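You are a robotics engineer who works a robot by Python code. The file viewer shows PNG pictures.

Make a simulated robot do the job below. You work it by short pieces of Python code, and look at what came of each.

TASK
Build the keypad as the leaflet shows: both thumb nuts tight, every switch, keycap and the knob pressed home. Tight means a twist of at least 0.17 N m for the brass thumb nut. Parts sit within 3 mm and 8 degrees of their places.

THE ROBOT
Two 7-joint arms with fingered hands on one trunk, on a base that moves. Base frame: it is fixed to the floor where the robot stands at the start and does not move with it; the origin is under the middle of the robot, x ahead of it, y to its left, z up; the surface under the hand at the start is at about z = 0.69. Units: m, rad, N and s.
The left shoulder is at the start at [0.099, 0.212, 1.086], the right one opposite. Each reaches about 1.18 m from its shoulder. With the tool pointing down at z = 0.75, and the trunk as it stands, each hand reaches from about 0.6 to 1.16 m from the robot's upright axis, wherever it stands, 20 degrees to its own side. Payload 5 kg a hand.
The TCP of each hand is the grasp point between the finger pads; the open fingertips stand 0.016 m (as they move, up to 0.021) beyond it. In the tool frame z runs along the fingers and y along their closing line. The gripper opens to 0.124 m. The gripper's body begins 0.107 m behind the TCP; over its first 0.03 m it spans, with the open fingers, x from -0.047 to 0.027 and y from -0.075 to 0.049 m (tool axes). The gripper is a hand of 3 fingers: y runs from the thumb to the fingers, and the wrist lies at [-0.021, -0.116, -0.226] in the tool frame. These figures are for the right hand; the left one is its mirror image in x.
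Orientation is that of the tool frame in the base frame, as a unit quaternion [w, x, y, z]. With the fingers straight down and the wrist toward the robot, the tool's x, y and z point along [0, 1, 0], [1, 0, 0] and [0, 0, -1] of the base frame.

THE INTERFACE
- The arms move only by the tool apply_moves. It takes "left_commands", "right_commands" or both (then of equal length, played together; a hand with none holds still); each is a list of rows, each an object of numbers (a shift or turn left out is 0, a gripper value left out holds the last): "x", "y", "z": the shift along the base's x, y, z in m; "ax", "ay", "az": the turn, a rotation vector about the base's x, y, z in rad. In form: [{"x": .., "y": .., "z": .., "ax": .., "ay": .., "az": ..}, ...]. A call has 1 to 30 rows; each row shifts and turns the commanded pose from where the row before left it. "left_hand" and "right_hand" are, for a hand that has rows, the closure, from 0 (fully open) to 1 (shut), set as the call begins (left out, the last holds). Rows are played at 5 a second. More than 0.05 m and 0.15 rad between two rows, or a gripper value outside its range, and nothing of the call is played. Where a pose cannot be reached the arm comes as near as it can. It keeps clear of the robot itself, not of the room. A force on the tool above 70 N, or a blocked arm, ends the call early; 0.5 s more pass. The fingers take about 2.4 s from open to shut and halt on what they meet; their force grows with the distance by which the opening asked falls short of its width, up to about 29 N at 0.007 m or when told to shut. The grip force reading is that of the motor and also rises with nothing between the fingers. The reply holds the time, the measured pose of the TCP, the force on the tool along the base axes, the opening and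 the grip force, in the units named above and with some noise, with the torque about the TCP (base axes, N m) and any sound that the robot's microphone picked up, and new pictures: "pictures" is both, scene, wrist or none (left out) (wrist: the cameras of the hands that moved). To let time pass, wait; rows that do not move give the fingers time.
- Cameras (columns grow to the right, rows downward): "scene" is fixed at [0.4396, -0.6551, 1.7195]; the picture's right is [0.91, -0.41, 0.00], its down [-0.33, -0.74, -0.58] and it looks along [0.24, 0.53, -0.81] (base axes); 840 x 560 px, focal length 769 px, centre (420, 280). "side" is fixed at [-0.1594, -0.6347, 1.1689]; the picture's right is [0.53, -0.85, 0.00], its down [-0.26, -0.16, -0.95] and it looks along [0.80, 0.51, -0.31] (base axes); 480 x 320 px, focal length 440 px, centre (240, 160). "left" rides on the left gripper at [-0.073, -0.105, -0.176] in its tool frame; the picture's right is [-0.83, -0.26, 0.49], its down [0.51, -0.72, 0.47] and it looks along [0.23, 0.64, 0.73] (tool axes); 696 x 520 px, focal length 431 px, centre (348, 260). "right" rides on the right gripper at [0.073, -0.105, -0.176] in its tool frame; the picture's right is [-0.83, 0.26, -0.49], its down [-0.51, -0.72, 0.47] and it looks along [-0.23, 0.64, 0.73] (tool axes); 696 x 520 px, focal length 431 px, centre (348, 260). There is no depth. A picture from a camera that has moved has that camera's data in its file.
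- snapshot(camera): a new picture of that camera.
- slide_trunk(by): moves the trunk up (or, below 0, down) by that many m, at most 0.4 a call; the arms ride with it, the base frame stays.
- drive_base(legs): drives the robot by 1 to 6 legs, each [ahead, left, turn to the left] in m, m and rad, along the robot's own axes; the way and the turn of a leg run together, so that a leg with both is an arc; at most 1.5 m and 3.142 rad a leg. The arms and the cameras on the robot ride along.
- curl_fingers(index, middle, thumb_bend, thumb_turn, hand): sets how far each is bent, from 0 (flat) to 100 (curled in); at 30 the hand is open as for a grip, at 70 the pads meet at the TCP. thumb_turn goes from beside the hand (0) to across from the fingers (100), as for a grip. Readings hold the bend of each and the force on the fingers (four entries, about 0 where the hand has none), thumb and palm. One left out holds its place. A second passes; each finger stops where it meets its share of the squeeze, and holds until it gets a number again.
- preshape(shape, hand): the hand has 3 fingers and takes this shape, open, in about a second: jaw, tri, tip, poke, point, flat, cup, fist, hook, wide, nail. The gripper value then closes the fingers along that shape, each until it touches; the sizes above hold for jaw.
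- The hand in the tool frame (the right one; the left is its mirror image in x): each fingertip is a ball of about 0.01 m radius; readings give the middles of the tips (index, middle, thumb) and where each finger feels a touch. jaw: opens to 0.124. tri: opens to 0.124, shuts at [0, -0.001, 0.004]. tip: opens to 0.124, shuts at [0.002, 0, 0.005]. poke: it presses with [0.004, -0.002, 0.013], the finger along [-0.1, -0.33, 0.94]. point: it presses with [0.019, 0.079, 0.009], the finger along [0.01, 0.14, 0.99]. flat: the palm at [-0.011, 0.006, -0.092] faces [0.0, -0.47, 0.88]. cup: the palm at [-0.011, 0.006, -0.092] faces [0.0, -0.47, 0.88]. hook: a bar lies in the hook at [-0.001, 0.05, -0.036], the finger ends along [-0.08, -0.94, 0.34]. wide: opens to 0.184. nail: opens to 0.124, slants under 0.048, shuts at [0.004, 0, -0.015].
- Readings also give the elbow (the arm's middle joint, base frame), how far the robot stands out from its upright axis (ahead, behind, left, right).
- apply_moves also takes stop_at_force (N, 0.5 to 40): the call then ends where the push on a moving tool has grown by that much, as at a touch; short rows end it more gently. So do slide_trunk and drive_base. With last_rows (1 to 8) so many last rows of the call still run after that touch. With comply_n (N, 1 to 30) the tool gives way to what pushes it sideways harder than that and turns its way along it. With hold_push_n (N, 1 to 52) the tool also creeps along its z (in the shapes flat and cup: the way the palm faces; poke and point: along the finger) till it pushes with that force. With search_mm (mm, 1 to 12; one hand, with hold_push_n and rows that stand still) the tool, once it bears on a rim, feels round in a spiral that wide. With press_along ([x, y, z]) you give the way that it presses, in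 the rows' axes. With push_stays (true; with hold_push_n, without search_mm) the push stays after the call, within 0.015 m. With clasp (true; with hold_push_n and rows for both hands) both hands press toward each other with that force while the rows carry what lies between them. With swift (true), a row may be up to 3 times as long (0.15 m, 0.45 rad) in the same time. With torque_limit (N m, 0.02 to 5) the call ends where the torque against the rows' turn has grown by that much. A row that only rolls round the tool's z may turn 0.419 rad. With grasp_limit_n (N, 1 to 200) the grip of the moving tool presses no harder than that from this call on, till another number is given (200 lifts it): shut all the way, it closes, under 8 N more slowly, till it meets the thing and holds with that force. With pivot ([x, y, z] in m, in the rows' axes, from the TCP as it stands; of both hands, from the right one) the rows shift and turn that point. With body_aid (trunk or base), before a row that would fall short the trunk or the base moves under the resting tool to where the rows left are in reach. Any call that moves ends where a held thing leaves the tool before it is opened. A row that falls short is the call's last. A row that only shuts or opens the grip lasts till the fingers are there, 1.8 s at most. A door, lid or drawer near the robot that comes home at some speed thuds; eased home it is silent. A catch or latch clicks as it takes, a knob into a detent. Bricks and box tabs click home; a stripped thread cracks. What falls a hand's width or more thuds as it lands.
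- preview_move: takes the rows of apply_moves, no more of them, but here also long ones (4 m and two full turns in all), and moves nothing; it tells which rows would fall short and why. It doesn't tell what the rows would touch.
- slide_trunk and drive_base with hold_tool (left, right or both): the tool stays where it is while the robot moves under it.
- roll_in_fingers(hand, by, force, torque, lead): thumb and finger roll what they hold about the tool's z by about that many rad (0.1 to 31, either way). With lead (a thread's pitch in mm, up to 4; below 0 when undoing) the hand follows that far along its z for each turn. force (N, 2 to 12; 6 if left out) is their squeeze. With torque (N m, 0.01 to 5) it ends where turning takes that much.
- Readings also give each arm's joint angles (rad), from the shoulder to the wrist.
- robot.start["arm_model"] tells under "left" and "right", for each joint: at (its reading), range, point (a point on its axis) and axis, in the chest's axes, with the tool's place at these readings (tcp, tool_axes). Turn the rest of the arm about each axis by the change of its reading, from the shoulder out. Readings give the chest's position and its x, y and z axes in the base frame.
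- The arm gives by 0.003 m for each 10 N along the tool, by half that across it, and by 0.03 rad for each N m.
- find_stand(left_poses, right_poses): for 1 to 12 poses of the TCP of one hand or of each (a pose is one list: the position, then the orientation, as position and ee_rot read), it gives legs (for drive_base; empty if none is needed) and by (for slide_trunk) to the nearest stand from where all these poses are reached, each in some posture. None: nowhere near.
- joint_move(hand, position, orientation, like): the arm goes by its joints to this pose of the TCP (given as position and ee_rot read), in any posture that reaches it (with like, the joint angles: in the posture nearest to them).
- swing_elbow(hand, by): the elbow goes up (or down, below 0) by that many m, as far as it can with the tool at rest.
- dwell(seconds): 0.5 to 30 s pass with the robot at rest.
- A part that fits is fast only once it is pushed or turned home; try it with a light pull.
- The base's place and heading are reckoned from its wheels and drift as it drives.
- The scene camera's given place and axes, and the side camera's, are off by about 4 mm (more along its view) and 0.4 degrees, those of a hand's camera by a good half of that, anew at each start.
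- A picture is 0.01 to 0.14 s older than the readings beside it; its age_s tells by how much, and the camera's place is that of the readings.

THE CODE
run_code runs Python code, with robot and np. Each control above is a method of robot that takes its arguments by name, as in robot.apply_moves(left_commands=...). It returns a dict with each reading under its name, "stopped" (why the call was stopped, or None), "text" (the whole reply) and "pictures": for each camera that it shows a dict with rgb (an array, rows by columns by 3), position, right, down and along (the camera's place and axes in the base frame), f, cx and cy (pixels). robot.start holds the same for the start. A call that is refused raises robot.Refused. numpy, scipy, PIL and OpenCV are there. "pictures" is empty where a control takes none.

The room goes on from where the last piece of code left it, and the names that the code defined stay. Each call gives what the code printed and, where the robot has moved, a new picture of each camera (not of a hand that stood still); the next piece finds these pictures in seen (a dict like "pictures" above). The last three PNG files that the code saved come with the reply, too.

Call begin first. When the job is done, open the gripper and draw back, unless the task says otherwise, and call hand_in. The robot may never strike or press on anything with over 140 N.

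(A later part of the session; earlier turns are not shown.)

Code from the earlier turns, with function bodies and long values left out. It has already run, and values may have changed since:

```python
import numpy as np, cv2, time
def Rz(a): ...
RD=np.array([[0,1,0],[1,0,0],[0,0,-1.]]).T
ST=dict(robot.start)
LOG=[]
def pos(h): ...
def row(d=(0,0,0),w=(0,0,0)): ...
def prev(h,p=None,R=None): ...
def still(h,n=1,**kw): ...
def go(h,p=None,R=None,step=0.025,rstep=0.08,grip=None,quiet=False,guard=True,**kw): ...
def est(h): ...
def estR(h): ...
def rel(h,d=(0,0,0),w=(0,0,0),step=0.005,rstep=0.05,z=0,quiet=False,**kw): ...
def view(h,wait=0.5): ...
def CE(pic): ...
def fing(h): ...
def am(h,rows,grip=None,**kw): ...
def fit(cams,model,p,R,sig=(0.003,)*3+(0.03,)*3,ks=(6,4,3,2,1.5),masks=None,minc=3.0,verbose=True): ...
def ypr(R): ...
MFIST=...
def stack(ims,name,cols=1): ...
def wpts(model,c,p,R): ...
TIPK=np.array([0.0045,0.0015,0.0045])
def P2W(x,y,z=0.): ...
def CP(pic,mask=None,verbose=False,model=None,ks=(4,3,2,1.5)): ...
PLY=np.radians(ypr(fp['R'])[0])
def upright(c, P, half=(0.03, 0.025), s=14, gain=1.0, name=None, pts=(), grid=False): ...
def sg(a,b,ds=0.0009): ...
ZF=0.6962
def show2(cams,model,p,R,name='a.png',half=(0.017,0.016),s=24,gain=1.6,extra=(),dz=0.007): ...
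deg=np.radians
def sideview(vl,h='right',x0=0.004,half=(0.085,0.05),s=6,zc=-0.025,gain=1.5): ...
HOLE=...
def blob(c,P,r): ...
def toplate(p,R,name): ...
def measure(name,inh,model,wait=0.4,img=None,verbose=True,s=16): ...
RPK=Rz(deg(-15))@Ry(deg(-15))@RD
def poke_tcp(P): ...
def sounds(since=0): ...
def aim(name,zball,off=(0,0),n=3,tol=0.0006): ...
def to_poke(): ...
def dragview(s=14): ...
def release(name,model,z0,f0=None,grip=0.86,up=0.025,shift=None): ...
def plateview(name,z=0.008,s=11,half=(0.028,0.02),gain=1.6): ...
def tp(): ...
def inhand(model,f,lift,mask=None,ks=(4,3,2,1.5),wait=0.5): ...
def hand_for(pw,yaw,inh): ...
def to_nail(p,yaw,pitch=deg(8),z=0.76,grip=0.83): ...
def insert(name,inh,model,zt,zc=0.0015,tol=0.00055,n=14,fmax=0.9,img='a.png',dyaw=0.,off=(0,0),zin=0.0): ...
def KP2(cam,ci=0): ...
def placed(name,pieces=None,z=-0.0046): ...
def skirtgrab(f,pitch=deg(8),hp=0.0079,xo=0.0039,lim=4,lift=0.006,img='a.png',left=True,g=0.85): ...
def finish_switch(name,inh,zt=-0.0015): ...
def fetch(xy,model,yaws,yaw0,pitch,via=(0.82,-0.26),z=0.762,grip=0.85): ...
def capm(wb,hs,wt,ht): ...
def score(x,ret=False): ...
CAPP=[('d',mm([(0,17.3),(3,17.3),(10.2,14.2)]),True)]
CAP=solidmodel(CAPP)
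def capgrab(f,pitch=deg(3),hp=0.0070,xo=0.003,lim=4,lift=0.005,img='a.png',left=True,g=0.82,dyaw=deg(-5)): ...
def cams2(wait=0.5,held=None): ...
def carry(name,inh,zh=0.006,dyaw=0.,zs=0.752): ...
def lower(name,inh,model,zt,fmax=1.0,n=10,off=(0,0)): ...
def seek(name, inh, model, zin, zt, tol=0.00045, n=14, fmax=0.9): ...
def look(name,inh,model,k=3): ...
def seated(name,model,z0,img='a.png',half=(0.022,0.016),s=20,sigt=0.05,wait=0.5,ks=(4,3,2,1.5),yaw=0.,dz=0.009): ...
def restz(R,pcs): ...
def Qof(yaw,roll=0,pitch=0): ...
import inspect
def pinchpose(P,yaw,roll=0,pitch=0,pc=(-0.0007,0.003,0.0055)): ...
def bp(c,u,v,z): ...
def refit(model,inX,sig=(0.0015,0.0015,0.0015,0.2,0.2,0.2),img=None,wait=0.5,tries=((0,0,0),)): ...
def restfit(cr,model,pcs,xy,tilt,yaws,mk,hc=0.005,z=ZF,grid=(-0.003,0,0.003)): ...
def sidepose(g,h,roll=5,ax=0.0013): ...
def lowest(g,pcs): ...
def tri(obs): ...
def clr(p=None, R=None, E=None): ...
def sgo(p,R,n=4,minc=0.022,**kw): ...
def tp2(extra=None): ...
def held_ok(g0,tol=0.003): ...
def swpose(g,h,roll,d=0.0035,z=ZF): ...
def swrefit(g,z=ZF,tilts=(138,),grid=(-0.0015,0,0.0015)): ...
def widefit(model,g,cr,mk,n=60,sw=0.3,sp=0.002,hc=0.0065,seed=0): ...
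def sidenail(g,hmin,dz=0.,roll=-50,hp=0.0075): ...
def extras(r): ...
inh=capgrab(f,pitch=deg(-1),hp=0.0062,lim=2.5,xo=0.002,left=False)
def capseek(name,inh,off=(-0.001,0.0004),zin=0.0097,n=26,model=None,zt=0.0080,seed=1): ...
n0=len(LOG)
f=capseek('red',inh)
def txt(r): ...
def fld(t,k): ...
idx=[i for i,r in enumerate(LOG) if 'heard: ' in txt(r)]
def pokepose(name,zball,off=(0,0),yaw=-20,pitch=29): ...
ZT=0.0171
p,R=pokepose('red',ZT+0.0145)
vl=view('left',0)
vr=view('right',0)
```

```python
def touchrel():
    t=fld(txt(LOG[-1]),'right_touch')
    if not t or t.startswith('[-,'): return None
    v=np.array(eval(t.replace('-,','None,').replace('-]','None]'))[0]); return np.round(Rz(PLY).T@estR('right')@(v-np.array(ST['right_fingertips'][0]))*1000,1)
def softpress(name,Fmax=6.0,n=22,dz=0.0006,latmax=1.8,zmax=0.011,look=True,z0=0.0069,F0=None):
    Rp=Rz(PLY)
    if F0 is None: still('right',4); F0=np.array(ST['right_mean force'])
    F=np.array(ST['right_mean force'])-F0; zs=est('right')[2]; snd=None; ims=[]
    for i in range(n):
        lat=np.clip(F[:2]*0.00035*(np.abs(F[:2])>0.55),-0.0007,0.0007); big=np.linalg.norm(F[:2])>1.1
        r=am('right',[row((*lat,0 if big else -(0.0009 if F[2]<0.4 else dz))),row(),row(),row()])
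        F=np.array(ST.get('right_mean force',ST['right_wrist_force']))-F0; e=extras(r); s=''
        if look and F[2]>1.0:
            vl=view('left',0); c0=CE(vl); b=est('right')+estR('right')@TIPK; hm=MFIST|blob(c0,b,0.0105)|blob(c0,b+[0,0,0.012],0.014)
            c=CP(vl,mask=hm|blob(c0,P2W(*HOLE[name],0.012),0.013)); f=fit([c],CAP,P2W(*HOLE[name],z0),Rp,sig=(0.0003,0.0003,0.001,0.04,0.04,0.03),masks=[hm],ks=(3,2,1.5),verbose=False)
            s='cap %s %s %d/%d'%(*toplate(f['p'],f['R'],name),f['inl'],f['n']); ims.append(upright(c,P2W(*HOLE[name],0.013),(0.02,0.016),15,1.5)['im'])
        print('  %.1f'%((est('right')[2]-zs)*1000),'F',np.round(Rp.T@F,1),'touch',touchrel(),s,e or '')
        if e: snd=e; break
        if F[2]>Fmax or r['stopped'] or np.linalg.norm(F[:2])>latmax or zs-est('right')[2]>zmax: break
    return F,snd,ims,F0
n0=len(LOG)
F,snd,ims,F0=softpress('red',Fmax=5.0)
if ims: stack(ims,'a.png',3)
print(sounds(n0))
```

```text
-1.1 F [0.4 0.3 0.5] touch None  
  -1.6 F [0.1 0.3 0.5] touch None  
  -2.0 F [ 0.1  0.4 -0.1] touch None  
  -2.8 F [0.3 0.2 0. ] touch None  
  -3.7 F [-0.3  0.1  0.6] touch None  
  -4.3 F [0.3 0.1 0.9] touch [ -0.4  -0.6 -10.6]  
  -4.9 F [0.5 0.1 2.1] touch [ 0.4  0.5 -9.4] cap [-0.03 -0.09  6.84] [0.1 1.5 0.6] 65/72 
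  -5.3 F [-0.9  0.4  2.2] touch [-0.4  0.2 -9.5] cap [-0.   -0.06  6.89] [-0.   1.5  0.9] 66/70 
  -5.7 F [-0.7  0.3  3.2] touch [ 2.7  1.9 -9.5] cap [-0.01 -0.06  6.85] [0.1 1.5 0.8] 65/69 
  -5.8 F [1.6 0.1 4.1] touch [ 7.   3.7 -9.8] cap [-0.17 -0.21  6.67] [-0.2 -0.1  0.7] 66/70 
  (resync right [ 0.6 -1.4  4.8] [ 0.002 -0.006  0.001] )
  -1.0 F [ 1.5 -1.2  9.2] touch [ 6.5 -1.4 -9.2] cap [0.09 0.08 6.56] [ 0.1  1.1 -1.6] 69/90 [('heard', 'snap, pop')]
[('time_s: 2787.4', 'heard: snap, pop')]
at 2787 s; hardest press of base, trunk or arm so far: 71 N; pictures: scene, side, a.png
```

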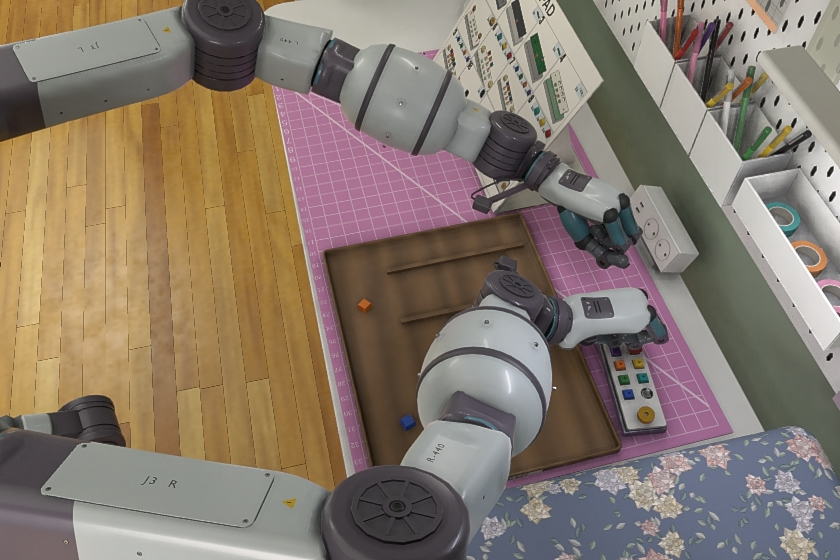

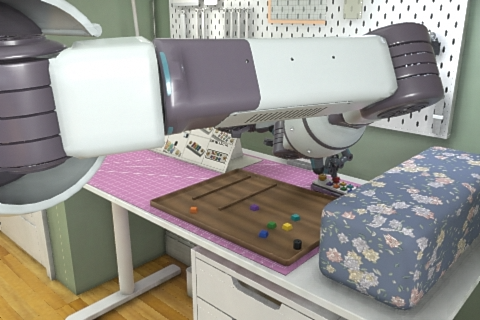

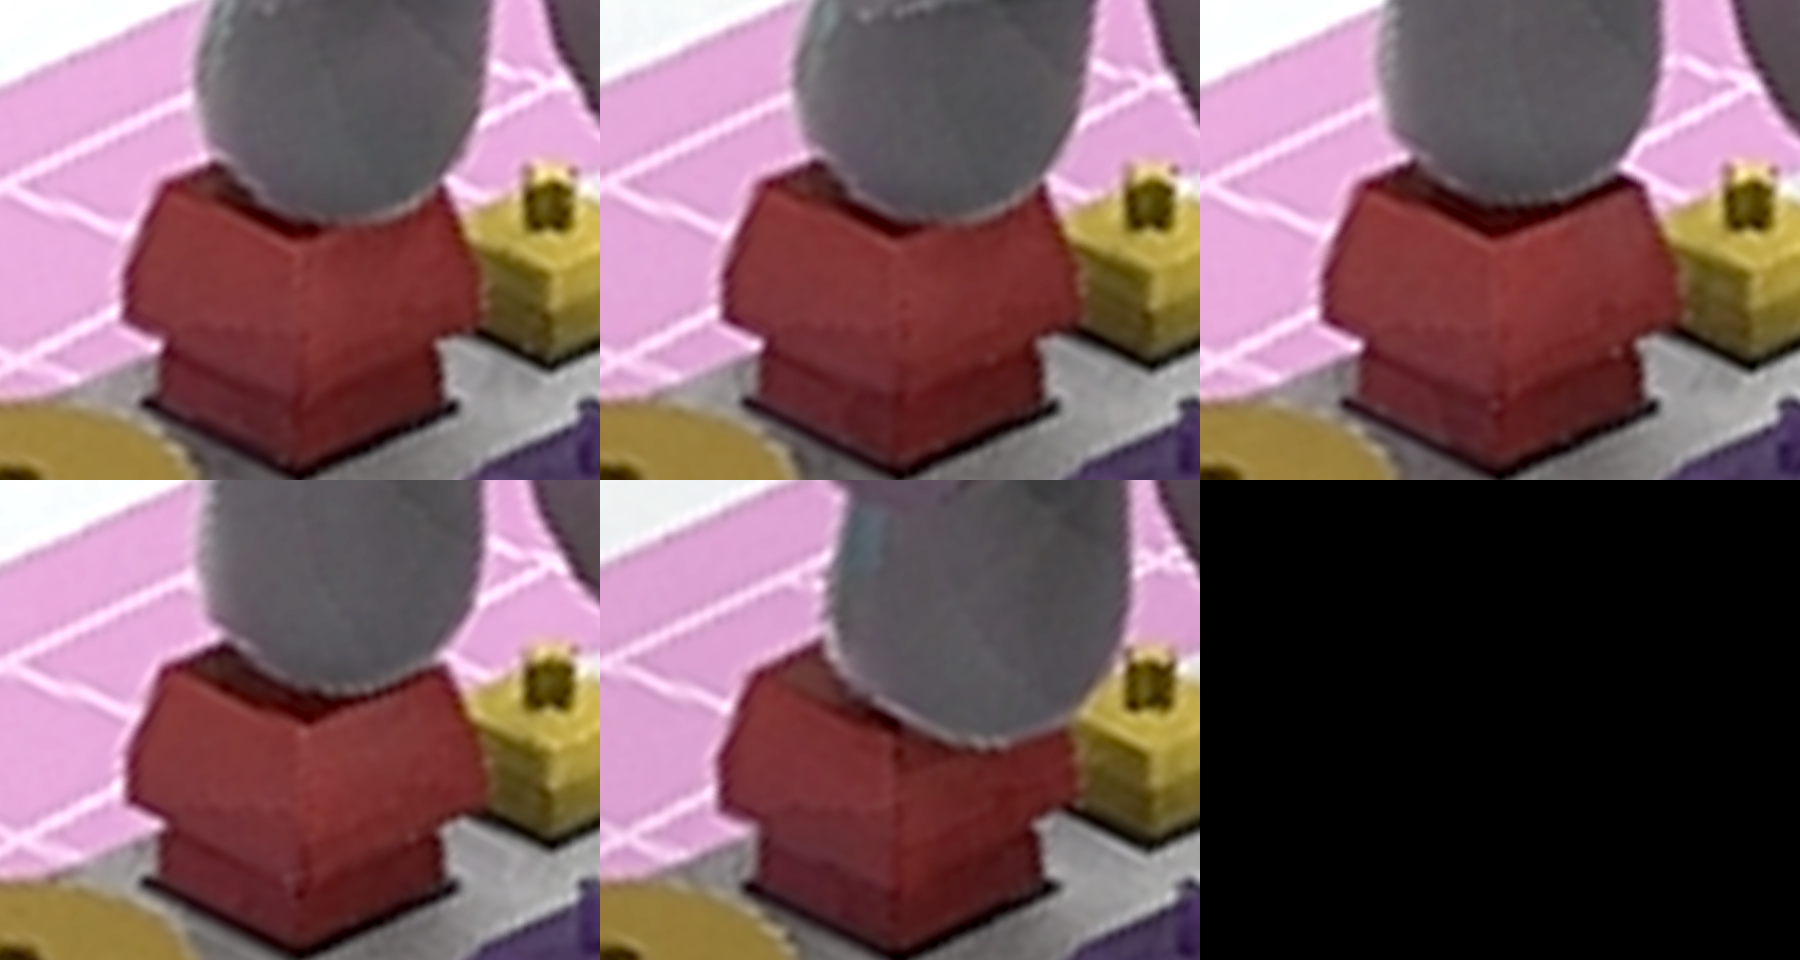

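```python
for j in range(len(LOG)-16,len(LOG)):
    t=txt(LOG[j])
    if fld(t,'right_position'): print(j,fld(t,'time_s'),fld(t,'right_position'),'F',fld(t,'right_mean force') or fld(t,'right_wrist_force'),'tip',fld(t,'right_fingertips')[:27],'touch',fld(t,'right_touch'),fld(t,'right_bend'),fld(t,'right_finger forces'),fld(t,'right_grasp_force'),fld(t,'right_ee_rot'),fld(t,'heard') or '')
print(txt(LOG[-1]))
n0=len(LOG)
r=am('right',[row((0,0,0.002))]*8); print(ST['right_wrist_force'],extras(r)); fing('right')
rel('right',(0,0,0.01),step=0.004,quiet=True)
f=seated('red',CAP,0.0068,img='a.png'); print(sounds(n0))
```

```text
2673 2772.9 [0.9707, -0.2483, 0.7514] F [0.17, 0.19, 0.05] tip [[0.0045, 0.0013, 0.0037],  touch None [70.0, 93.0, 100.0, 100.0] [0.0, 0.0, 0.0, 0.0, 0.1, 0.0] 0.0 [0.207, 0.793, 0.554, 0.143] 
2674 2773.5 [0.9713, -0.2486, 0.7508] F [-0.6, 0.7, -1.4] tip [[0.0045, 0.0013, 0.0037],  touch None [70.0, 93.0, 100.0, 100.0] [0.0, 0.1, 0.0, 0.1, 0.1, 0.1] 0.1 [0.207, 0.793, 0.554, 0.143] 
2675 2774.0 [0.9713, -0.2486, 0.7508] F [0.03, -0.09, 0.04] tip [[0.0045, 0.0013, 0.0037],  touch None [70.0, 93.0, 100.0, 100.0] [0.0, 0.0, 0.1, 0.0, 0.0, 0.0] 0.0 [0.207, 0.793, 0.554, 0.143] 
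2676 2774.5 [0.9695, -0.2489, 0.7504] F [-0.5, -0.5, -0.2] tip [[0.0045, 0.0013, 0.0037],  touch None [70.0, 93.0, 100.0, 100.0] [0.0, 0.1, 0.1, 0.0, 0.0, 0.1] 0.0 [0.207, 0.793, 0.554, 0.143] 
2677 2775.4 [0.9696, -0.2488, 0.7503] F [-0.21, -0.12, -0.22] tip [[0.0045, 0.0013, 0.0037],  touch None [70.0, 93.0, 100.0, 100.0] [0.0, 0.1, 0.1, 0.0, 0.0, 0.0] 0.0 [0.207, 0.793, 0.554, 0.143] 
2678 2776.3 [0.9698, -0.2484, 0.7485] F [0.24, 0.06, 0.28] tip [[0.0045, 0.0013, 0.0037],  touch None [70.0, 93.0, 100.0, 100.0] [0.1, 0.1, 0.0, 0.0, 0.1, 0.0] 0.1 [0.207, 0.793, 0.554, 0.143] 
2679 2777.2 [0.9699, -0.25, 0.7496] F [-0.03, 0.13, 0.25] tip [[0.0045, 0.0013, 0.0037],  touch None [70.0, 93.0, 100.0, 100.0] [0.0, 0.0, 0.0, 0.0, 0.0, 0.1] 0.1 [0.207, 0.793, 0.554, 0.143] 
2680 2778.1 [0.9693, -0.2487, 0.7495] F [0.05, 0.25, -0.33] tip [[0.0045, 0.0013, 0.0037],  touch None [70.0, 93.0, 100.0, 100.0] [0.0, 0.0, 0.0, 0.0, 0.1, 0.1] 0.1 [0.207, 0.793, 0.554, 0.143] 
2681 2779.0 [0.969, -0.2495, 0.7481] F [0.13, 0.02, -0.21] tip [[0.0045, 0.0013, 0.0037],  touch None [70.0, 93.0, 100.0, 100.0] [0.1, 0.0, 0.0, 0.0, 0.0, 0.0] 0.1 [0.207, 0.793, 0.554, 0.143] 
2682 2779.9 [0.969, -0.2495, 0.7481] F [-0.47, 0.07, 0.43] tip [[0.0045, 0.0013, 0.0037],  touch None [70.0, 93.0, 100.0, 100.0] [0.1, 0.0, 0.1, 0.0, 0.0, 0.0] 0.0 [0.207, 0.793, 0.554, 0.143] 
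2683 2781.2 [0.9693, -0.2498, 0.7463] F [0.07, -0.13, 0.67] tip [[0.0052, 0.0029, 0.0034],  touch [[0.0046, -0.0026, 0.0125], -, -] [71.0, 93.0, 100.0, 100.0] [0.8, 0.0, 0.0, 0.1, 0.0, 0.1] 0.0 [0.207, 0.793, 0.554, 0.143] 
2684 2782.5 [0.9691, -0.2497, 0.746] F [0.25, -0.18, 1.92] tip [[0.0047, 0.0008, 0.0032],  touch [[0.0052, -0.0034, 0.0116], -, -] [71.0, 93.0, 100.0, 100.0] [1.9, 0.0, 0.0, 0.1, 0.1, 0.1] 0.1 [0.208, 0.793, 0.554, 0.144] 
2685 2783.5 [0.9695, -0.2499, 0.7459] F [-0.92, 0.57, 1.96] tip [[0.0047, 0.0008, 0.0032],  touch [[0.0049, -0.0042, 0.0113], -, -] [71.0, 93.0, 100.0, 100.0] [2.0, 0.0, 0.0, 0.0, 0.0, 0.0] 0.1 [0.207, 0.793, 0.554, 0.143] 
2686 2784.8 [0.9682, -0.2491, 0.7458] F [-0.73, 0.39, 2.93] tip [[0.004, 0.0033, 0.0035], [ touch [[0.006, 0.001, 0.0131], -, -] [71.0, 93.0, 100.0, 100.0] [2.7, 0.0, 0.0, 0.0, 0.0, 0.1] 0.0 [0.207, 0.793, 0.555, 0.144] 
2687 2786.1 [0.9696, -0.2502, 0.7474] F [1.38, -0.53, 3.84] tip [[0.0053, -0.0014, 0.0022], touch [[0.0092, -0.0002, 0.0141], -, -] [72.0, 93.0, 100.0, 100.0] [5.9, 0.0, 0.0, 0.0, 0.1, 0.1] 0.0 [0.208, 0.793, 0.554, 0.146] 
2688 2787.4 [0.9703, -0.2508, 0.7496] F [0.86, -1.79, 8.95] tip [[0.0081, -0.0073, 0.0008], touch [[0.0069, -0.0061, 0.012], -, -] [73.0, 93.0, 100.0, 100.0] [9.3, 0.1, 0.0, 0.0, 0.1, 0.0] 0.0 [0.208, 0.793, 0.554, 0.147] snap, pop
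time_s: 2787.4
left_position: [1.0086, -0.1422, 0.7956]
left_ee_rot: [0.349, 0.9, 0.243, 0.095]
left_wrist_force: [0.2, 0.0, 0.7]
left_mean force: [0.36, -0.22, -0.01]
left_ft_torque: [0.0, 0.01, 0.01]
left_finger_gap: 0.0
left_grasp_force: 0.1
left_shape: fist
left_bend: [100.0, 100.0, 85.0, 84.0]
left_finger forces: [0.1, 0.0, 0.0, 0.1, 0.0, 0.1]
left_fingertips: [[-0.009, -0.0069, -0.0696], [0.0131, -0.0086, -0.0708], [-0.0251, 0.0207, -0.0233]]
left_joint angles: [2.073, 0.295, -1.82, 0.991, 0.368, 0.353, 1.171]
left_elbow: [0.5631, 0.3205, 1.0131]
right_position: [0.9703, -0.2508, 0.7496]
right_ee_rot: [0.208, 0.793, 0.554, 0.147]
right_wrist_force: [-1.8, -3.2, 9.2]
right_mean force: [0.86, -1.79, 8.95]
right_ft_torque: [0.02, -0.05, -0.03]
right_finger_gap: 0.0001
right_grasp_force: 0.0
right_shape: poke
right_bend: [73.0, 93.0, 100.0, 100.0]
right_finger forces: [9.3, 0.1, 0.0, 0.0, 0.1, 0.0]
right_fingertips: [[0.0081, -0.0073, 0.0008], [-0.0123, -0.0041, -0.0571], [0.0084, -0.0043, -0.0499]]
right_touch: [[0.0069, -0.0061, 0.012], -, -]
right_joint angles: [2.267, 0.672, -2.093, 1.599, 0.291, -1.119, 1.93]
right_elbow: [0.4972, -0.4849, 1.0939]
right joints allow a turn about the tool's z of: [2.094, -6.283]
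trunk travel left (down, up): [-0.276, 0.288]
robot x, y, heading: [0.0009, -0.0002, 0.003]
stands out: [1.037, 0.298, 0.409, 0.581]
chest position: [0.0816, 0.0003, 1.0954]
chest axes: [[0.8069, 0.0011, -0.5907], [-0.0014, 1.0, 0.0], [0.5907, 0.0008, 0.8069]]
heard: snap, pop
hardest press of base, trunk or arm so far: 71 N
stops so far: 1
  (resync right [-3.3  0.9 -4.8] [-0.004  0.005  0.   ] )
[-0.4, 0.6, -1.1] []
  tips [[0.0051, 0.0006, 0.0039], [-0.0123, -0.0041, -0.0571], [0.0088, -0.004, -0.0503]] forces [0.0, 0.1, 0.1, 0.0, 0.0, 0.0] gap 0.0001 gf 0.0
  red sits at [-0.41 -0.04  6.9 ] [-1.5  1.7  0. ] inl 175 196 plate [336, 507] [-0.2  0.5]
[]
at 2791 s; hardest press of base, trunk or arm so far: 71 N; pictures: scene, right, side, a.png
```

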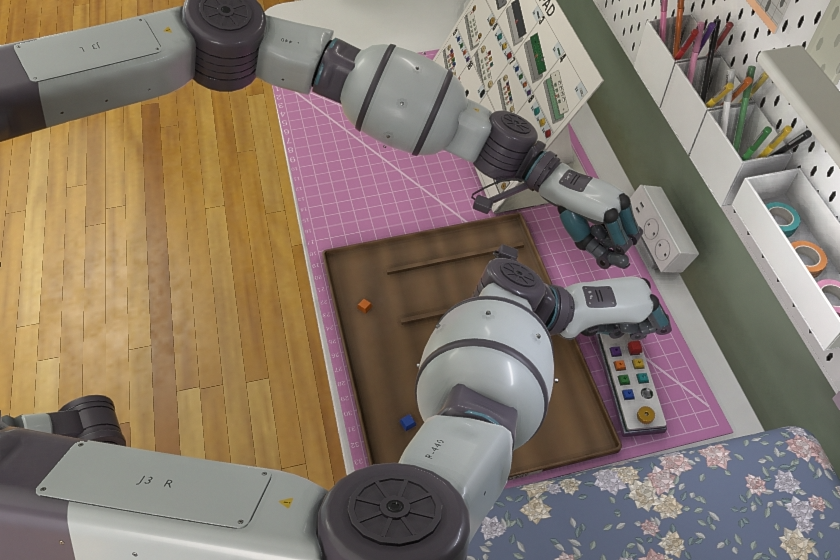

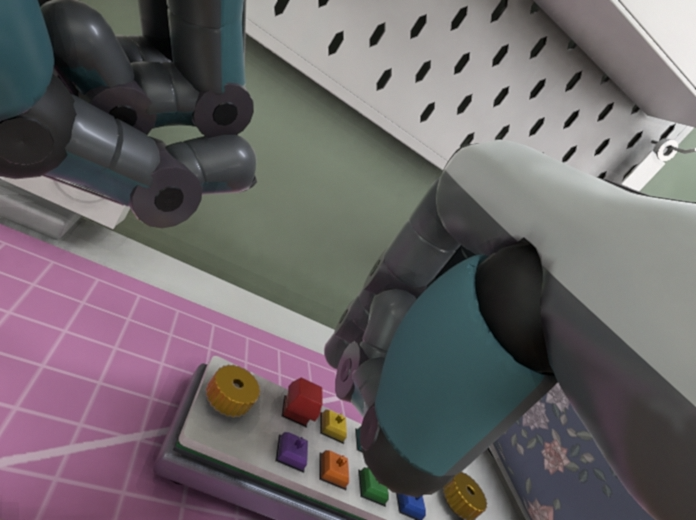

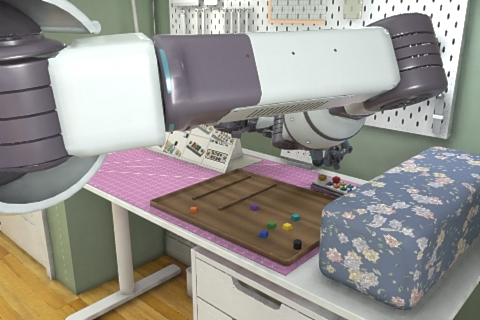

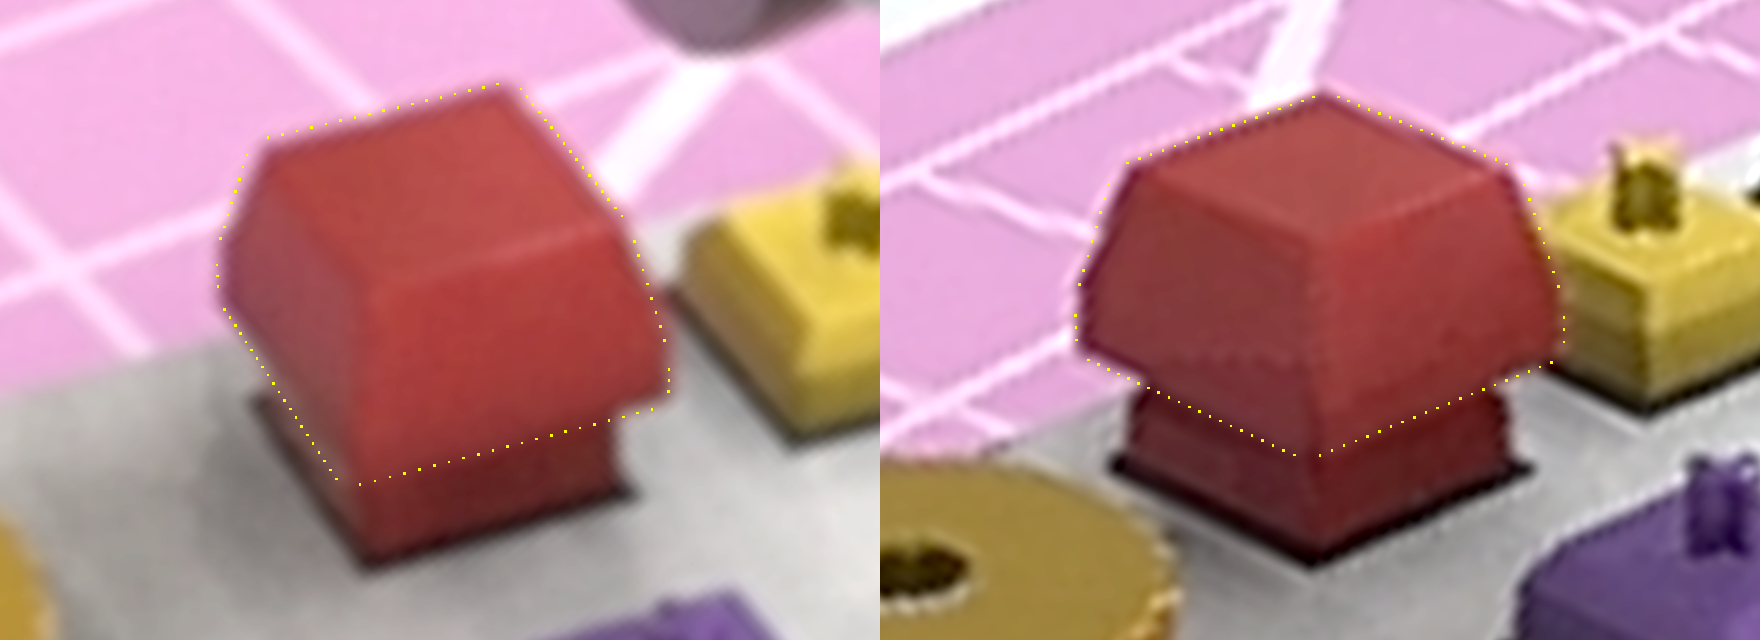

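```python
def rep(F0,z0,tag=''):
    t=txt(LOG[-1]); print('  %s t %.1f cmd %.1f meas %.1f'%(tag,float(fld(t,'time_s')),(est('right')[2]-z0)*1000,(pos('right')[2]-z0)*1000),'F',np.round(np.array(ST['right_mean force'])-F0,1),'now',ST['right_wrist_force'],'tips',np.round(np.array(ST['right_fingertips'])[[0,2]]*1000,1).tolist(),'touch',fld(t,'right_touch'),ST['right_finger forces'],ST['right_bend'])
def testpress(Fmax=9,n=14,dz=0.001,hold=2):
    still('right',3); F0=np.array(ST['right_mean force']); z0=est('right')[2]; p0=est('right').copy()
    for i in range(n):
        am('right',[row((0,0,-dz)),row(),row()]); F=np.array(ST['right_mean force'])-F0
        if np.linalg.norm(F)>0.7: rep(F0,z0)
        if F[2]>Fmax or np.linalg.norm(F[:2])>6: break
    for i in range(hold):
        if np.linalg.norm(F[:2])>6 or F[2]>15: break
        still('right',4); rep(F0,z0,'hold'); F=np.array(ST['right_mean force'])-F0
    am('right',[row((0,0,0.003))]*5); still('right',2)
PT=np.array([0.82,-0.17])
R=Qof(-20,0,8)@RD; sgo([0.90,-0.22,0.775],R,1); sgo(np.array([*PT,ZF+0.04])-R@TIPK,R,1)
go('right',np.array([*PT,ZF+0.0145])-R@TIPK,R,step=0.004,stop_at_force=2,quiet=True)
print('poke pitch 8'); testpress()
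```

```text
stage 1 gap to cover 0.131 table 0.212 bin 0.251 elbow [0.4798, -0.4965, 1.1408] 
  stage 1 gap to cover 0.118 table 0.179 bin 0.345 elbow [0.4769, -0.5007, 1.1267] 
poke pitch 8
   t 2800.5 cmd -4.4 meas -4.6 F [ 0.  -0.2  1.5] now [0.0, -0.9, 2.5] tips [[5.1, 0.6, 3.9], [8.8, -4.0, -50.3]] touch [[0.0082, 0.0059, 0.0154], -, -] [1.8, 0.0, 0.0, 0.1, 0.0, 0.0] [71.0, 93.0, 100.0, 100.0]
   t 2801.2 cmd -5.2 meas -4.3 F [-0.4  1.2  2.5] now [0.0, 0.1, 2.4] tips [[4.4, 1.2, 3.7], [8.8, -4.0, -50.3]] touch [[0.0077, 0.0058, 0.0148], -, -] [2.6, 0.0, 0.0, 0.0, 0.1, 0.0] [71.0, 93.0, 100.0, 100.0]
   t 2801.9 cmd -6.2 meas -4.3 F [-0.4 -0.   4.6] now [-0.3, -0.4, 3.7] tips [[4.4, 1.2, 3.7], [8.8, -4.0, -50.3]] touch [[0.0086, 0.006, 0.0146], -, -] [4.1, 0.1, 0.0, 0.0, 0.0, 0.0] [71.0, 93.0, 100.0, 100.0]
   t 2803.0 cmd -6.6 meas -4.1 F [1.6 0.4 6. ] now [2.0, 0.2, 5.0] tips [[4.4, 1.2, 3.7], [8.8, -4.0, -50.3]] touch [[0.0084, 0.0049, 0.0154], -, -] [5.8, 0.0, 0.0, 0.1, 0.0, 0.0] [71.0, 93.0, 100.0, 100.0]
   t 2804.1 cmd -6.9 meas -4.1 F [ 1.4 -1.7  7.6] now [0.3, -1.0, 8.3] tips [[4.0, 2.0, 4.3], [8.8, -4.0, -50.3]] touch [[0.0085, 0.0054, 0.0149], -, -] [7.6, 0.0, 0.0, 0.0, 0.1, 0.0] [71.0, 93.0, 100.0, 100.0]
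   t 2805.2 cmd -7.6 meas -5.8 F [ 0.2 -1.3  7.6] now [0.1, -0.9, 7.0] tips [[5.0, -0.2, 4.0], [7.2, -4.1, -49.9]] touch [[0.0076, 0.0056, 0.014], -, -] [7.1, 0.0, 0.0, 0.1, 0.0, 0.0] [71.0, 93.0, 100.0, 100.0]
   t 2806.3 cmd -8.6 meas -5.8 F [-1.8 -0.7 10.3] now [-2.1, -0.5, 10.5] tips [[5.0, -0.2, 4.0], [7.2, -4.1, -49.9]] touch [[0.0082, 0.0059, 0.0149], -, -] [10.8, 0.0, 0.0, 0.0, 0.1, 0.0] [71.0, 93.0, 100.0, 100.0]
  hold t 2807.2 cmd -8.0 meas -5.3 F [-1.9 -1.3 12.3] now [-2.3, -0.1, 12.3] tips [[3.5, 1.5, 3.6], [9.0, -3.8, -50.4]] touch [[0.0072, 0.0055, 0.0146], -, -] [11.7, 0.0, 0.1, 0.0, 0.0, 0.0] [71.0, 93.0, 100.0, 100.0]
  hold t 2808.1 cmd -8.0 meas -5.3 F [-2.  -1.  12.3] now [-1.8, 0.2, 12.2] tips [[3.5, 1.5, 3.6], [9.0, -3.8, -50.4]] touch [[0.0082, 0.0068, 0.0142], -, -] [11.7, 0.0, 0.0, 0.0, 0.0, 0.1] [71.0, 93.0, 100.0, 100.0]
at 2810 s; hardest press of base, trunk or arm so far: 71 N; pictures: scene, right, side
```

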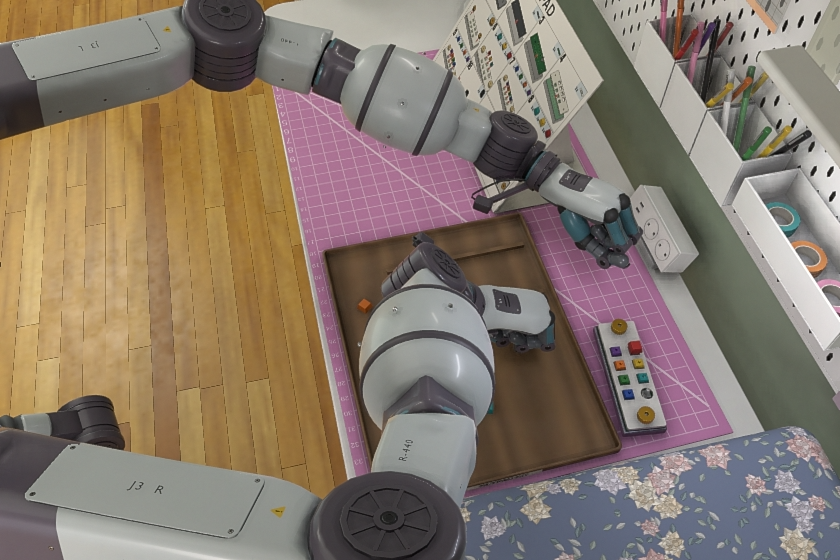

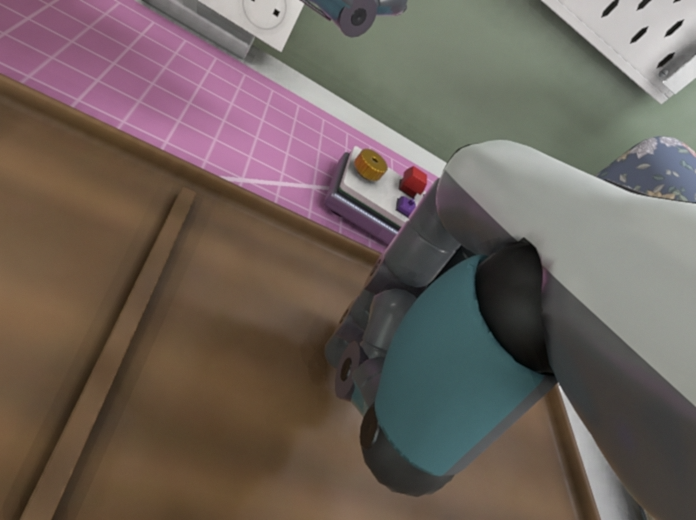

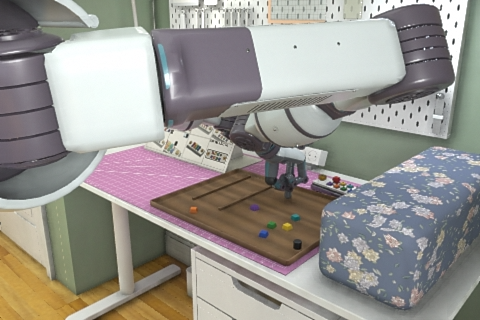

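```python
R=Qof(-30,0,29)@RD; r=sgo(np.array([*PT,ZF+0.03])-R@TIPK,R,2,stop_at_force=3)
if r:
    go('right',np.array([*PT,ZF+0.0135])-R@TIPK,R,step=0.004,stop_at_force=2,quiet=True); print(clr()[:3])
    print('poke pitch 29'); testpress()
```

```text
stage 1 gap to cover 0.103 table 0.134 bin 0.385 elbow [0.498, -0.4783, 1.1064] 
  stage 2 gap to cover 0.100 table 0.100 bin 0.418 elbow [0.5117, -0.4515, 1.0899] 
(np.float64(0.093), np.float64(0.084), np.float64(0.423))
poke pitch 29
   t 2816.1 cmd -3.7 meas -4.5 F [-0.2  0.   0.7] now [0.4, -0.5, 0.5] tips [[3.8, 1.3, 4.1], [9.0, -3.8, -50.4]] touch [[0.0039, -0.003, 0.0123], -, -] [0.9, 0.0, 0.0, 0.0, 0.1, 0.1] [70.0, 93.0, 100.0, 100.0]
   t 2816.8 cmd -4.8 meas -4.9 F [-0.1 -0.2  1.6] now [0.8, 0.1, 2.1] tips [[4.0, 2.1, 3.9], [9.0, -3.8, -50.4]] touch [[0.004, -0.0018, 0.0104], -, -] [1.4, 0.0, 0.0, 0.1, 0.1, 0.1] [71.0, 93.0, 100.0, 100.0]
   t 2817.6 cmd -5.5 meas -4.2 F [-0.5 -0.2  2.5] now [-0.2, 0.0, 2.8] tips [[5.0, 1.7, 3.9], [9.0, -3.8, -50.4]] touch [[0.0048, -0.0017, 0.0102], -, -] [2.1, 0.0, 0.1, 0.1, 0.0, 0.1] [71.0, 93.0, 100.0, 100.0]
   t 2818.6 cmd -6.1 meas -4.1 F [ 0.7 -0.1  2.4] now [0.7, 0.4, 2.5] tips [[4.8, 0.8, 3.5], [9.0, -3.8, -50.4]] touch [[0.0048, -0.0034, 0.0108], -, -] [2.4, 0.0, 0.1, 0.0, 0.0, 0.0] [71.0, 93.0, 100.0, 100.0]
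   t 2819.3 cmd -6.7 meas -4.5 F [ 0.1 -0.2  3.7] now [0.0, 1.1, 4.4] tips [[4.1, 1.3, 3.1], [9.0, -3.8, -50.4]] touch [[0.0036, -0.0023, 0.011], -, -] [4.1, 0.0, 0.0, 0.0, 0.0, 0.0] [71.0, 93.0, 100.0, 100.0]
   t 2820.0 cmd -7.3 meas -5.3 F [-0.6  0.2  6.1] now [0.3, -0.6, 6.0] tips [[4.1, 1.3, 3.1], [9.0, -3.8, -50.4]] touch [[0.0042, -0.0016, 0.0112], -, -] [6.4, 0.0, 0.0, 0.0, 0.0, 0.1] [71.0, 93.0, 100.0, 100.0]
   t 2820.7 cmd -7.8 meas -5.5 F [-0.2 -0.5  8.2] now [0.5, -0.5, 8.0] tips [[3.3, 2.7, 4.2], [9.0, -3.8, -50.4]] touch [[0.0047, 0.0002, 0.0107], -, -] [8.1, 0.1, 0.0, 0.0, 0.0, 0.1] [71.0, 93.0, 100.0, 100.0]
   t 2821.4 cmd -8.3 meas -5.3 F [-0.8 -1.1 10.6] now [-1.3, -2.0, 10.6] tips [[4.2, 2.4, 4.1], [9.0, -3.8, -50.4]] touch [[0.0066, 0.002, 0.013], -, -] [10.7, 0.0, 0.0, 0.0, 0.0, 0.0] [71.0, 93.0, 100.0, 100.0]
  hold t 2822.7 cmd -7.9 meas -5.5 F [-0.9 -1.6 10.8] now [1.0, -1.5, 10.5] tips [[5.2, 1.6, 4.3], [9.0, -3.8, -50.4]] touch [[0.0045, -0.0009, 0.01], -, -] [10.1, 0.0, 0.0, 0.0, 0.0, 0.0] [71.0, 93.0, 100.0, 100.0]
  hold t 2823.6 cmd -7.9 meas -5.5 F [-0.3 -0.6 10.1] now [-0.8, -0.8, 10.3] tips [[3.7, 0.6, 3.9], [9.0, -3.8, -50.4]] touch [[0.0059, -0.0002, 0.0113], -, -] [10.1, 0.1, 0.1, 0.0, 0.0, 0.0] [71.0, 93.0, 100.0, 100.0]
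at 2826 s; hardest press of base, trunk or arm so far: 71 N; pictures: scene, right, side
```

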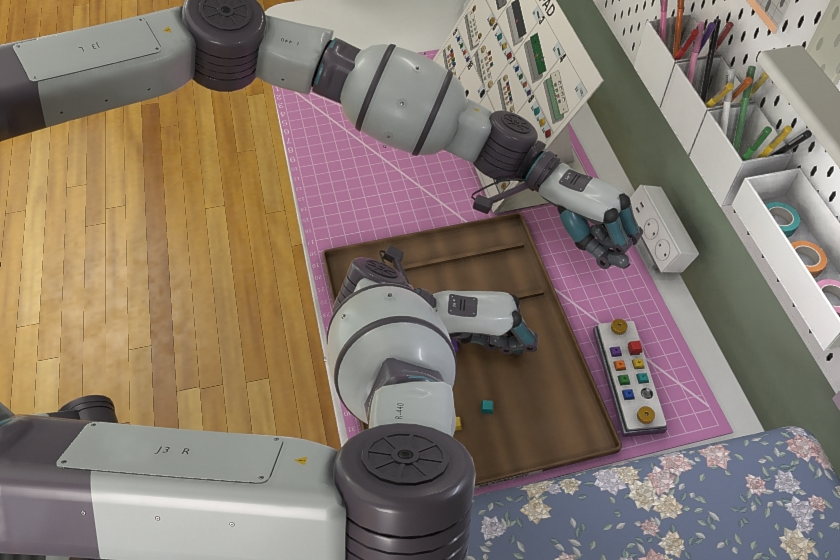

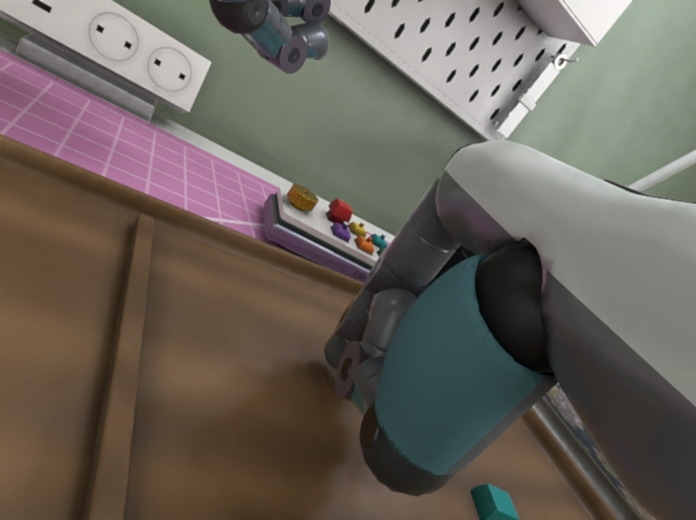

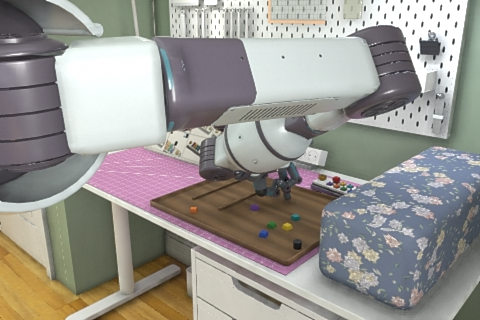

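```python
def ballm(r=0.0096,a0=(-20,-5),a1=(95,175)):
    def m(cam,ci=0):
        a=-cam/np.linalg.norm(cam); rt=np.cross(a,[0,0,1.]); rt/=np.linalg.norm(rt); dn=np.cross(a,rt)
        th=np.radians(np.arange(a0[ci],a1[ci],5.)); f=lambda t: r*(-np.cos(t)[:,None]*rt+np.sin(t)[:,None]*dn)
        return [np.vstack([sg(A,B,0.0009) for A,B in zip(f(th),f(th+deg(5)))])]
    return m
p,R=pokepose('red',ZT+0.032,yaw=-22); r=sgo([0.86,-0.2,0.765],R,1); r=sgo(p,R,2,stop_at_force=2.5,step=0.012)
p,R=pokepose('red',ZT+0.0145,yaw=-22); r=sgo(p,R,1,stop_at_force=1.5,step=0.004)
cams,masks,pt,Rt=cams2(0.5,P2W(*HOLE['red'],0.007)); b=pt+Rt@TIPK; print('by hand',toplate(b,Rz(PLY),'red')[0])
def ring(c,b,r=0.0096):
    a=(b-c['position']); a/=np.linalg.norm(a); rt=np.cross(a,[0,0,1.]); rt/=np.linalg.norm(rt); dn=np.cross(a,rt); t=np.radians(np.arange(0,360,5.))
    return b+r*(np.cos(t)[:,None]*rt+np.sin(t)[:,None]*dn)
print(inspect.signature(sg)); print(sg(np.zeros(3),np.array([0.001,0,0]),0.0009))
stack([upright(c,P2W(*HOLE['red'],0.024),(0.02,0.02),22,1.6,pts=[ring(c,b),wpts(CAP,c,P2W(*HOLE['red'],0.0068),Rz(PLY))])['im'] for c in cams],'a.png',2)
```

```text
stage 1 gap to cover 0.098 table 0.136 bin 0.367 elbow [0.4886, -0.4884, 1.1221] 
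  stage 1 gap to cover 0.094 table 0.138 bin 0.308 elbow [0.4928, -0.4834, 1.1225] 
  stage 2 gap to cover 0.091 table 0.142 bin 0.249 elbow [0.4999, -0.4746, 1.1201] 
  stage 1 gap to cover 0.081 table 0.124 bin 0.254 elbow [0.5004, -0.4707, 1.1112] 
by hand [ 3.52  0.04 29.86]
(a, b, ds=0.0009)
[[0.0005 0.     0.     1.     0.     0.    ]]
at 2835 s; hardest press of base, trunk or arm so far: 71 N; pictures: scene, right, side, a.png
```

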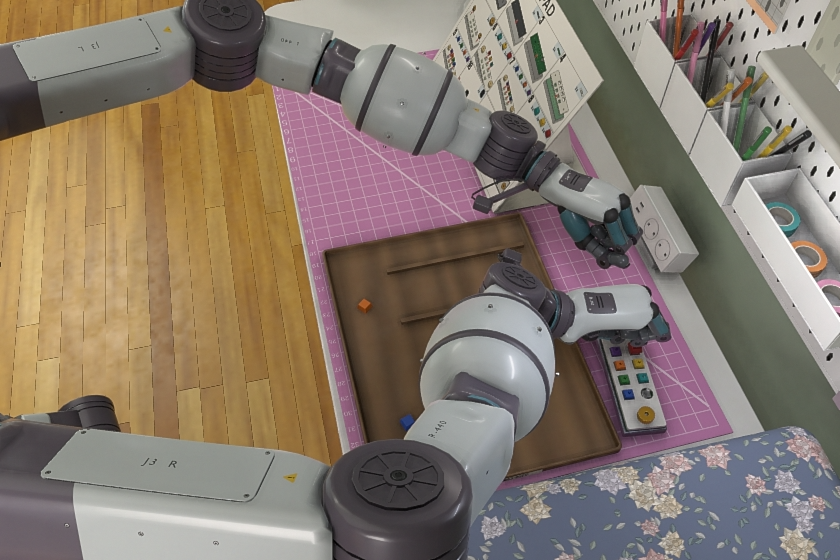

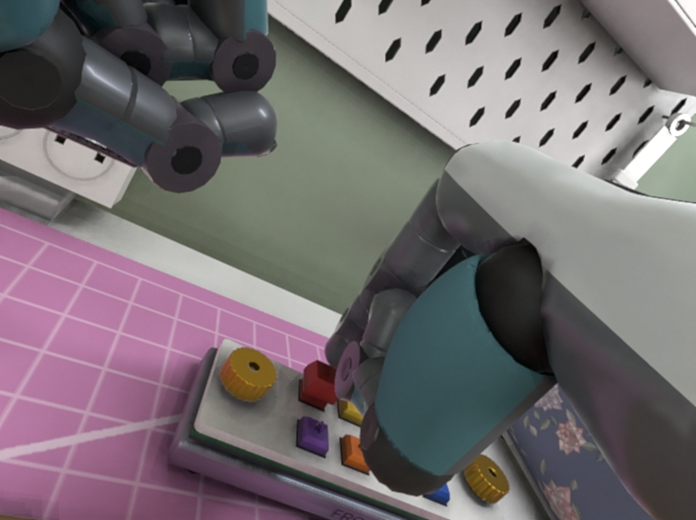

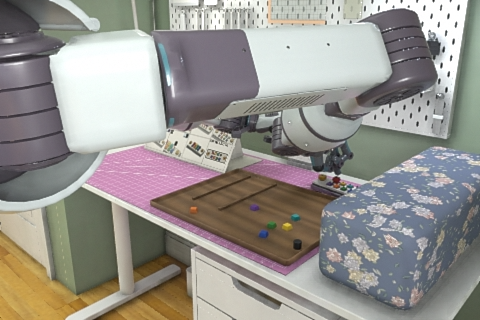

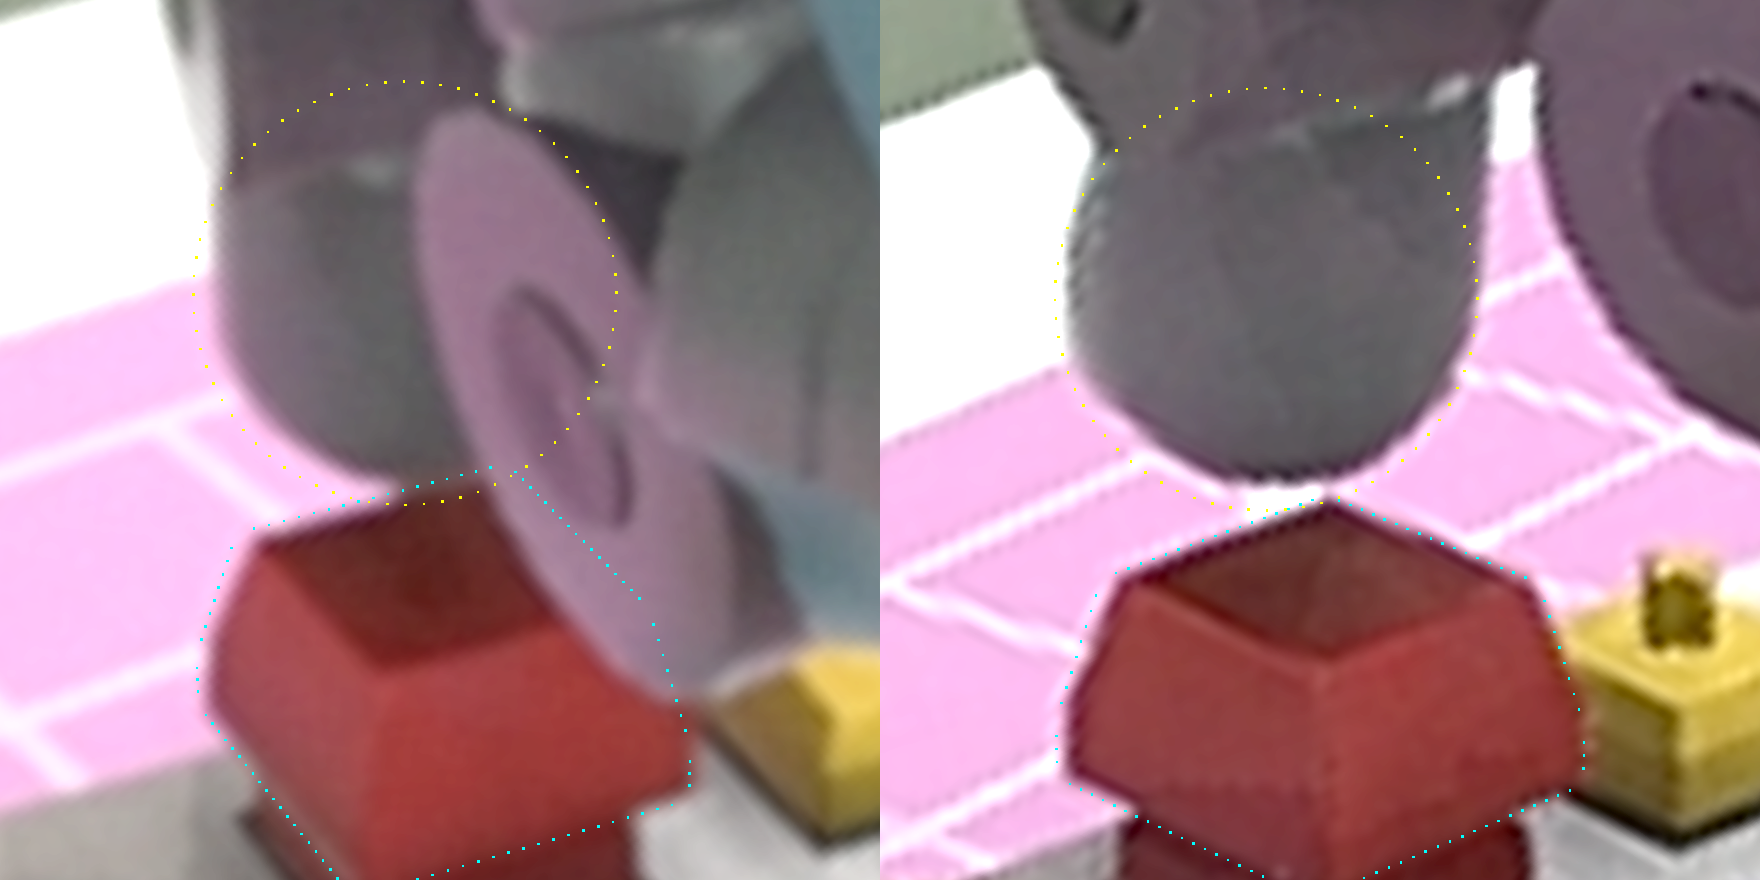

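```python
def ballpos(name):
    cams,masks,pt,Rt=cams2(0.5,P2W(*HOLE[name],0.007)); b=pt+Rt@TIPK; return Rz(PLY).T@(b-P2W(*HOLE[name])),cams
def touchdown(name,ztop,off=(0.0003,0.0004),tol=0.0009,n=16,Fc=0.8):
    Rp=Rz(PLY); still('right',2); F0=np.zeros(3); Fs=[]
    for i in range(n):
        e,cams=ballpos(name); F=np.array(ST['right_mean force']); e=e-[off[0],off[1],ztop+0.0088]; t=ST['right_finger forces'][0]
        if t<0.3: Fs.append(F); F0=np.mean(Fs,0)
        print('   ball',np.round(e*1000,1),'F',np.round(Rp.T@(F-F0),1),t,[c['inl'] for c in cams])
        if np.linalg.norm(e[:2])>0.008: return None
        ok=np.linalg.norm(e[:2])<tol
        if t>Fc:
            if np.linalg.norm(e[:2])<tol+0.0005 and np.linalg.norm((F-F0)[:2])<0.9: return t
            d=np.array([-e[0]*0.6,-e[1]*0.6,0.0015])
        elif ok: d=np.array([-e[0]*0.3,-e[1]*0.3,-max(0.0007,min(0.002,e[2]*0.6))])
        else: d=np.array([-e[0]*0.7,-e[1]*0.7,-max(0,min(0.002,(e[2]-0.0012)*0.7)) if t<0.3 else 0.0005])
        r=am('right',[row(Rp@d)])
        if extras(r): print('   ',extras(r))
    return None
def tap(F1,Fnow,k=1.9,hold=1):
    d=max(0.0005,(F1-Fnow)/k/1000); n0=len(LOG)
    r=am('right',[row((0,0,-d/2))]*2+[row()]*hold+[row((0,0,d*0.7+0.001)),row((0,0,d*0.3+0.002))])
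    s=fld(txt(LOG[-1]),'heard'); print('  tap %.1f mm ->'%(d*1000),s,'F after',ST['right_wrist_force'],r['stopped'] or ''); return s
t=touchdown('red',ZT)
if t: s=tap(4.6,t)
e,cams=ballpos('red'); stack([upright(c,P2W(*HOLE['red'],0.016),(0.02,0.02),18,1.6)['im'] for c in cams],'a.png',2)
```

```text
ball [ 3.2 -0.4  3.9] F [0. 0. 0.] 0.1 [259, 462]
   ball [0.9 0.  2.9] F [-0.1 -0.3 -0.3] 0.1 [246, 457]
   ball [1.  0.1 0.8] F [-0.1 -0.   0.2] 0.0 [242, 443]
   ball [-0.1  0.2  0.9] F [ 0.1 -0.  -0.1] 0.1 [238, 430]
   ball [-0.1 -0.1 -0.5] F [-0.3  0.3  0. ] 0.3 [229, 427]
   ball [-0.2 -0.  -1.1] F [ 0.  -0.1  1.1] 1.0 [225, 421]
  tap 1.9 mm -> None F after [0.4, 0.3, -0.3]
at 2843 s; hardest press of base, trunk or arm so far: 71 N; pictures: scene, right, side, a.png
```

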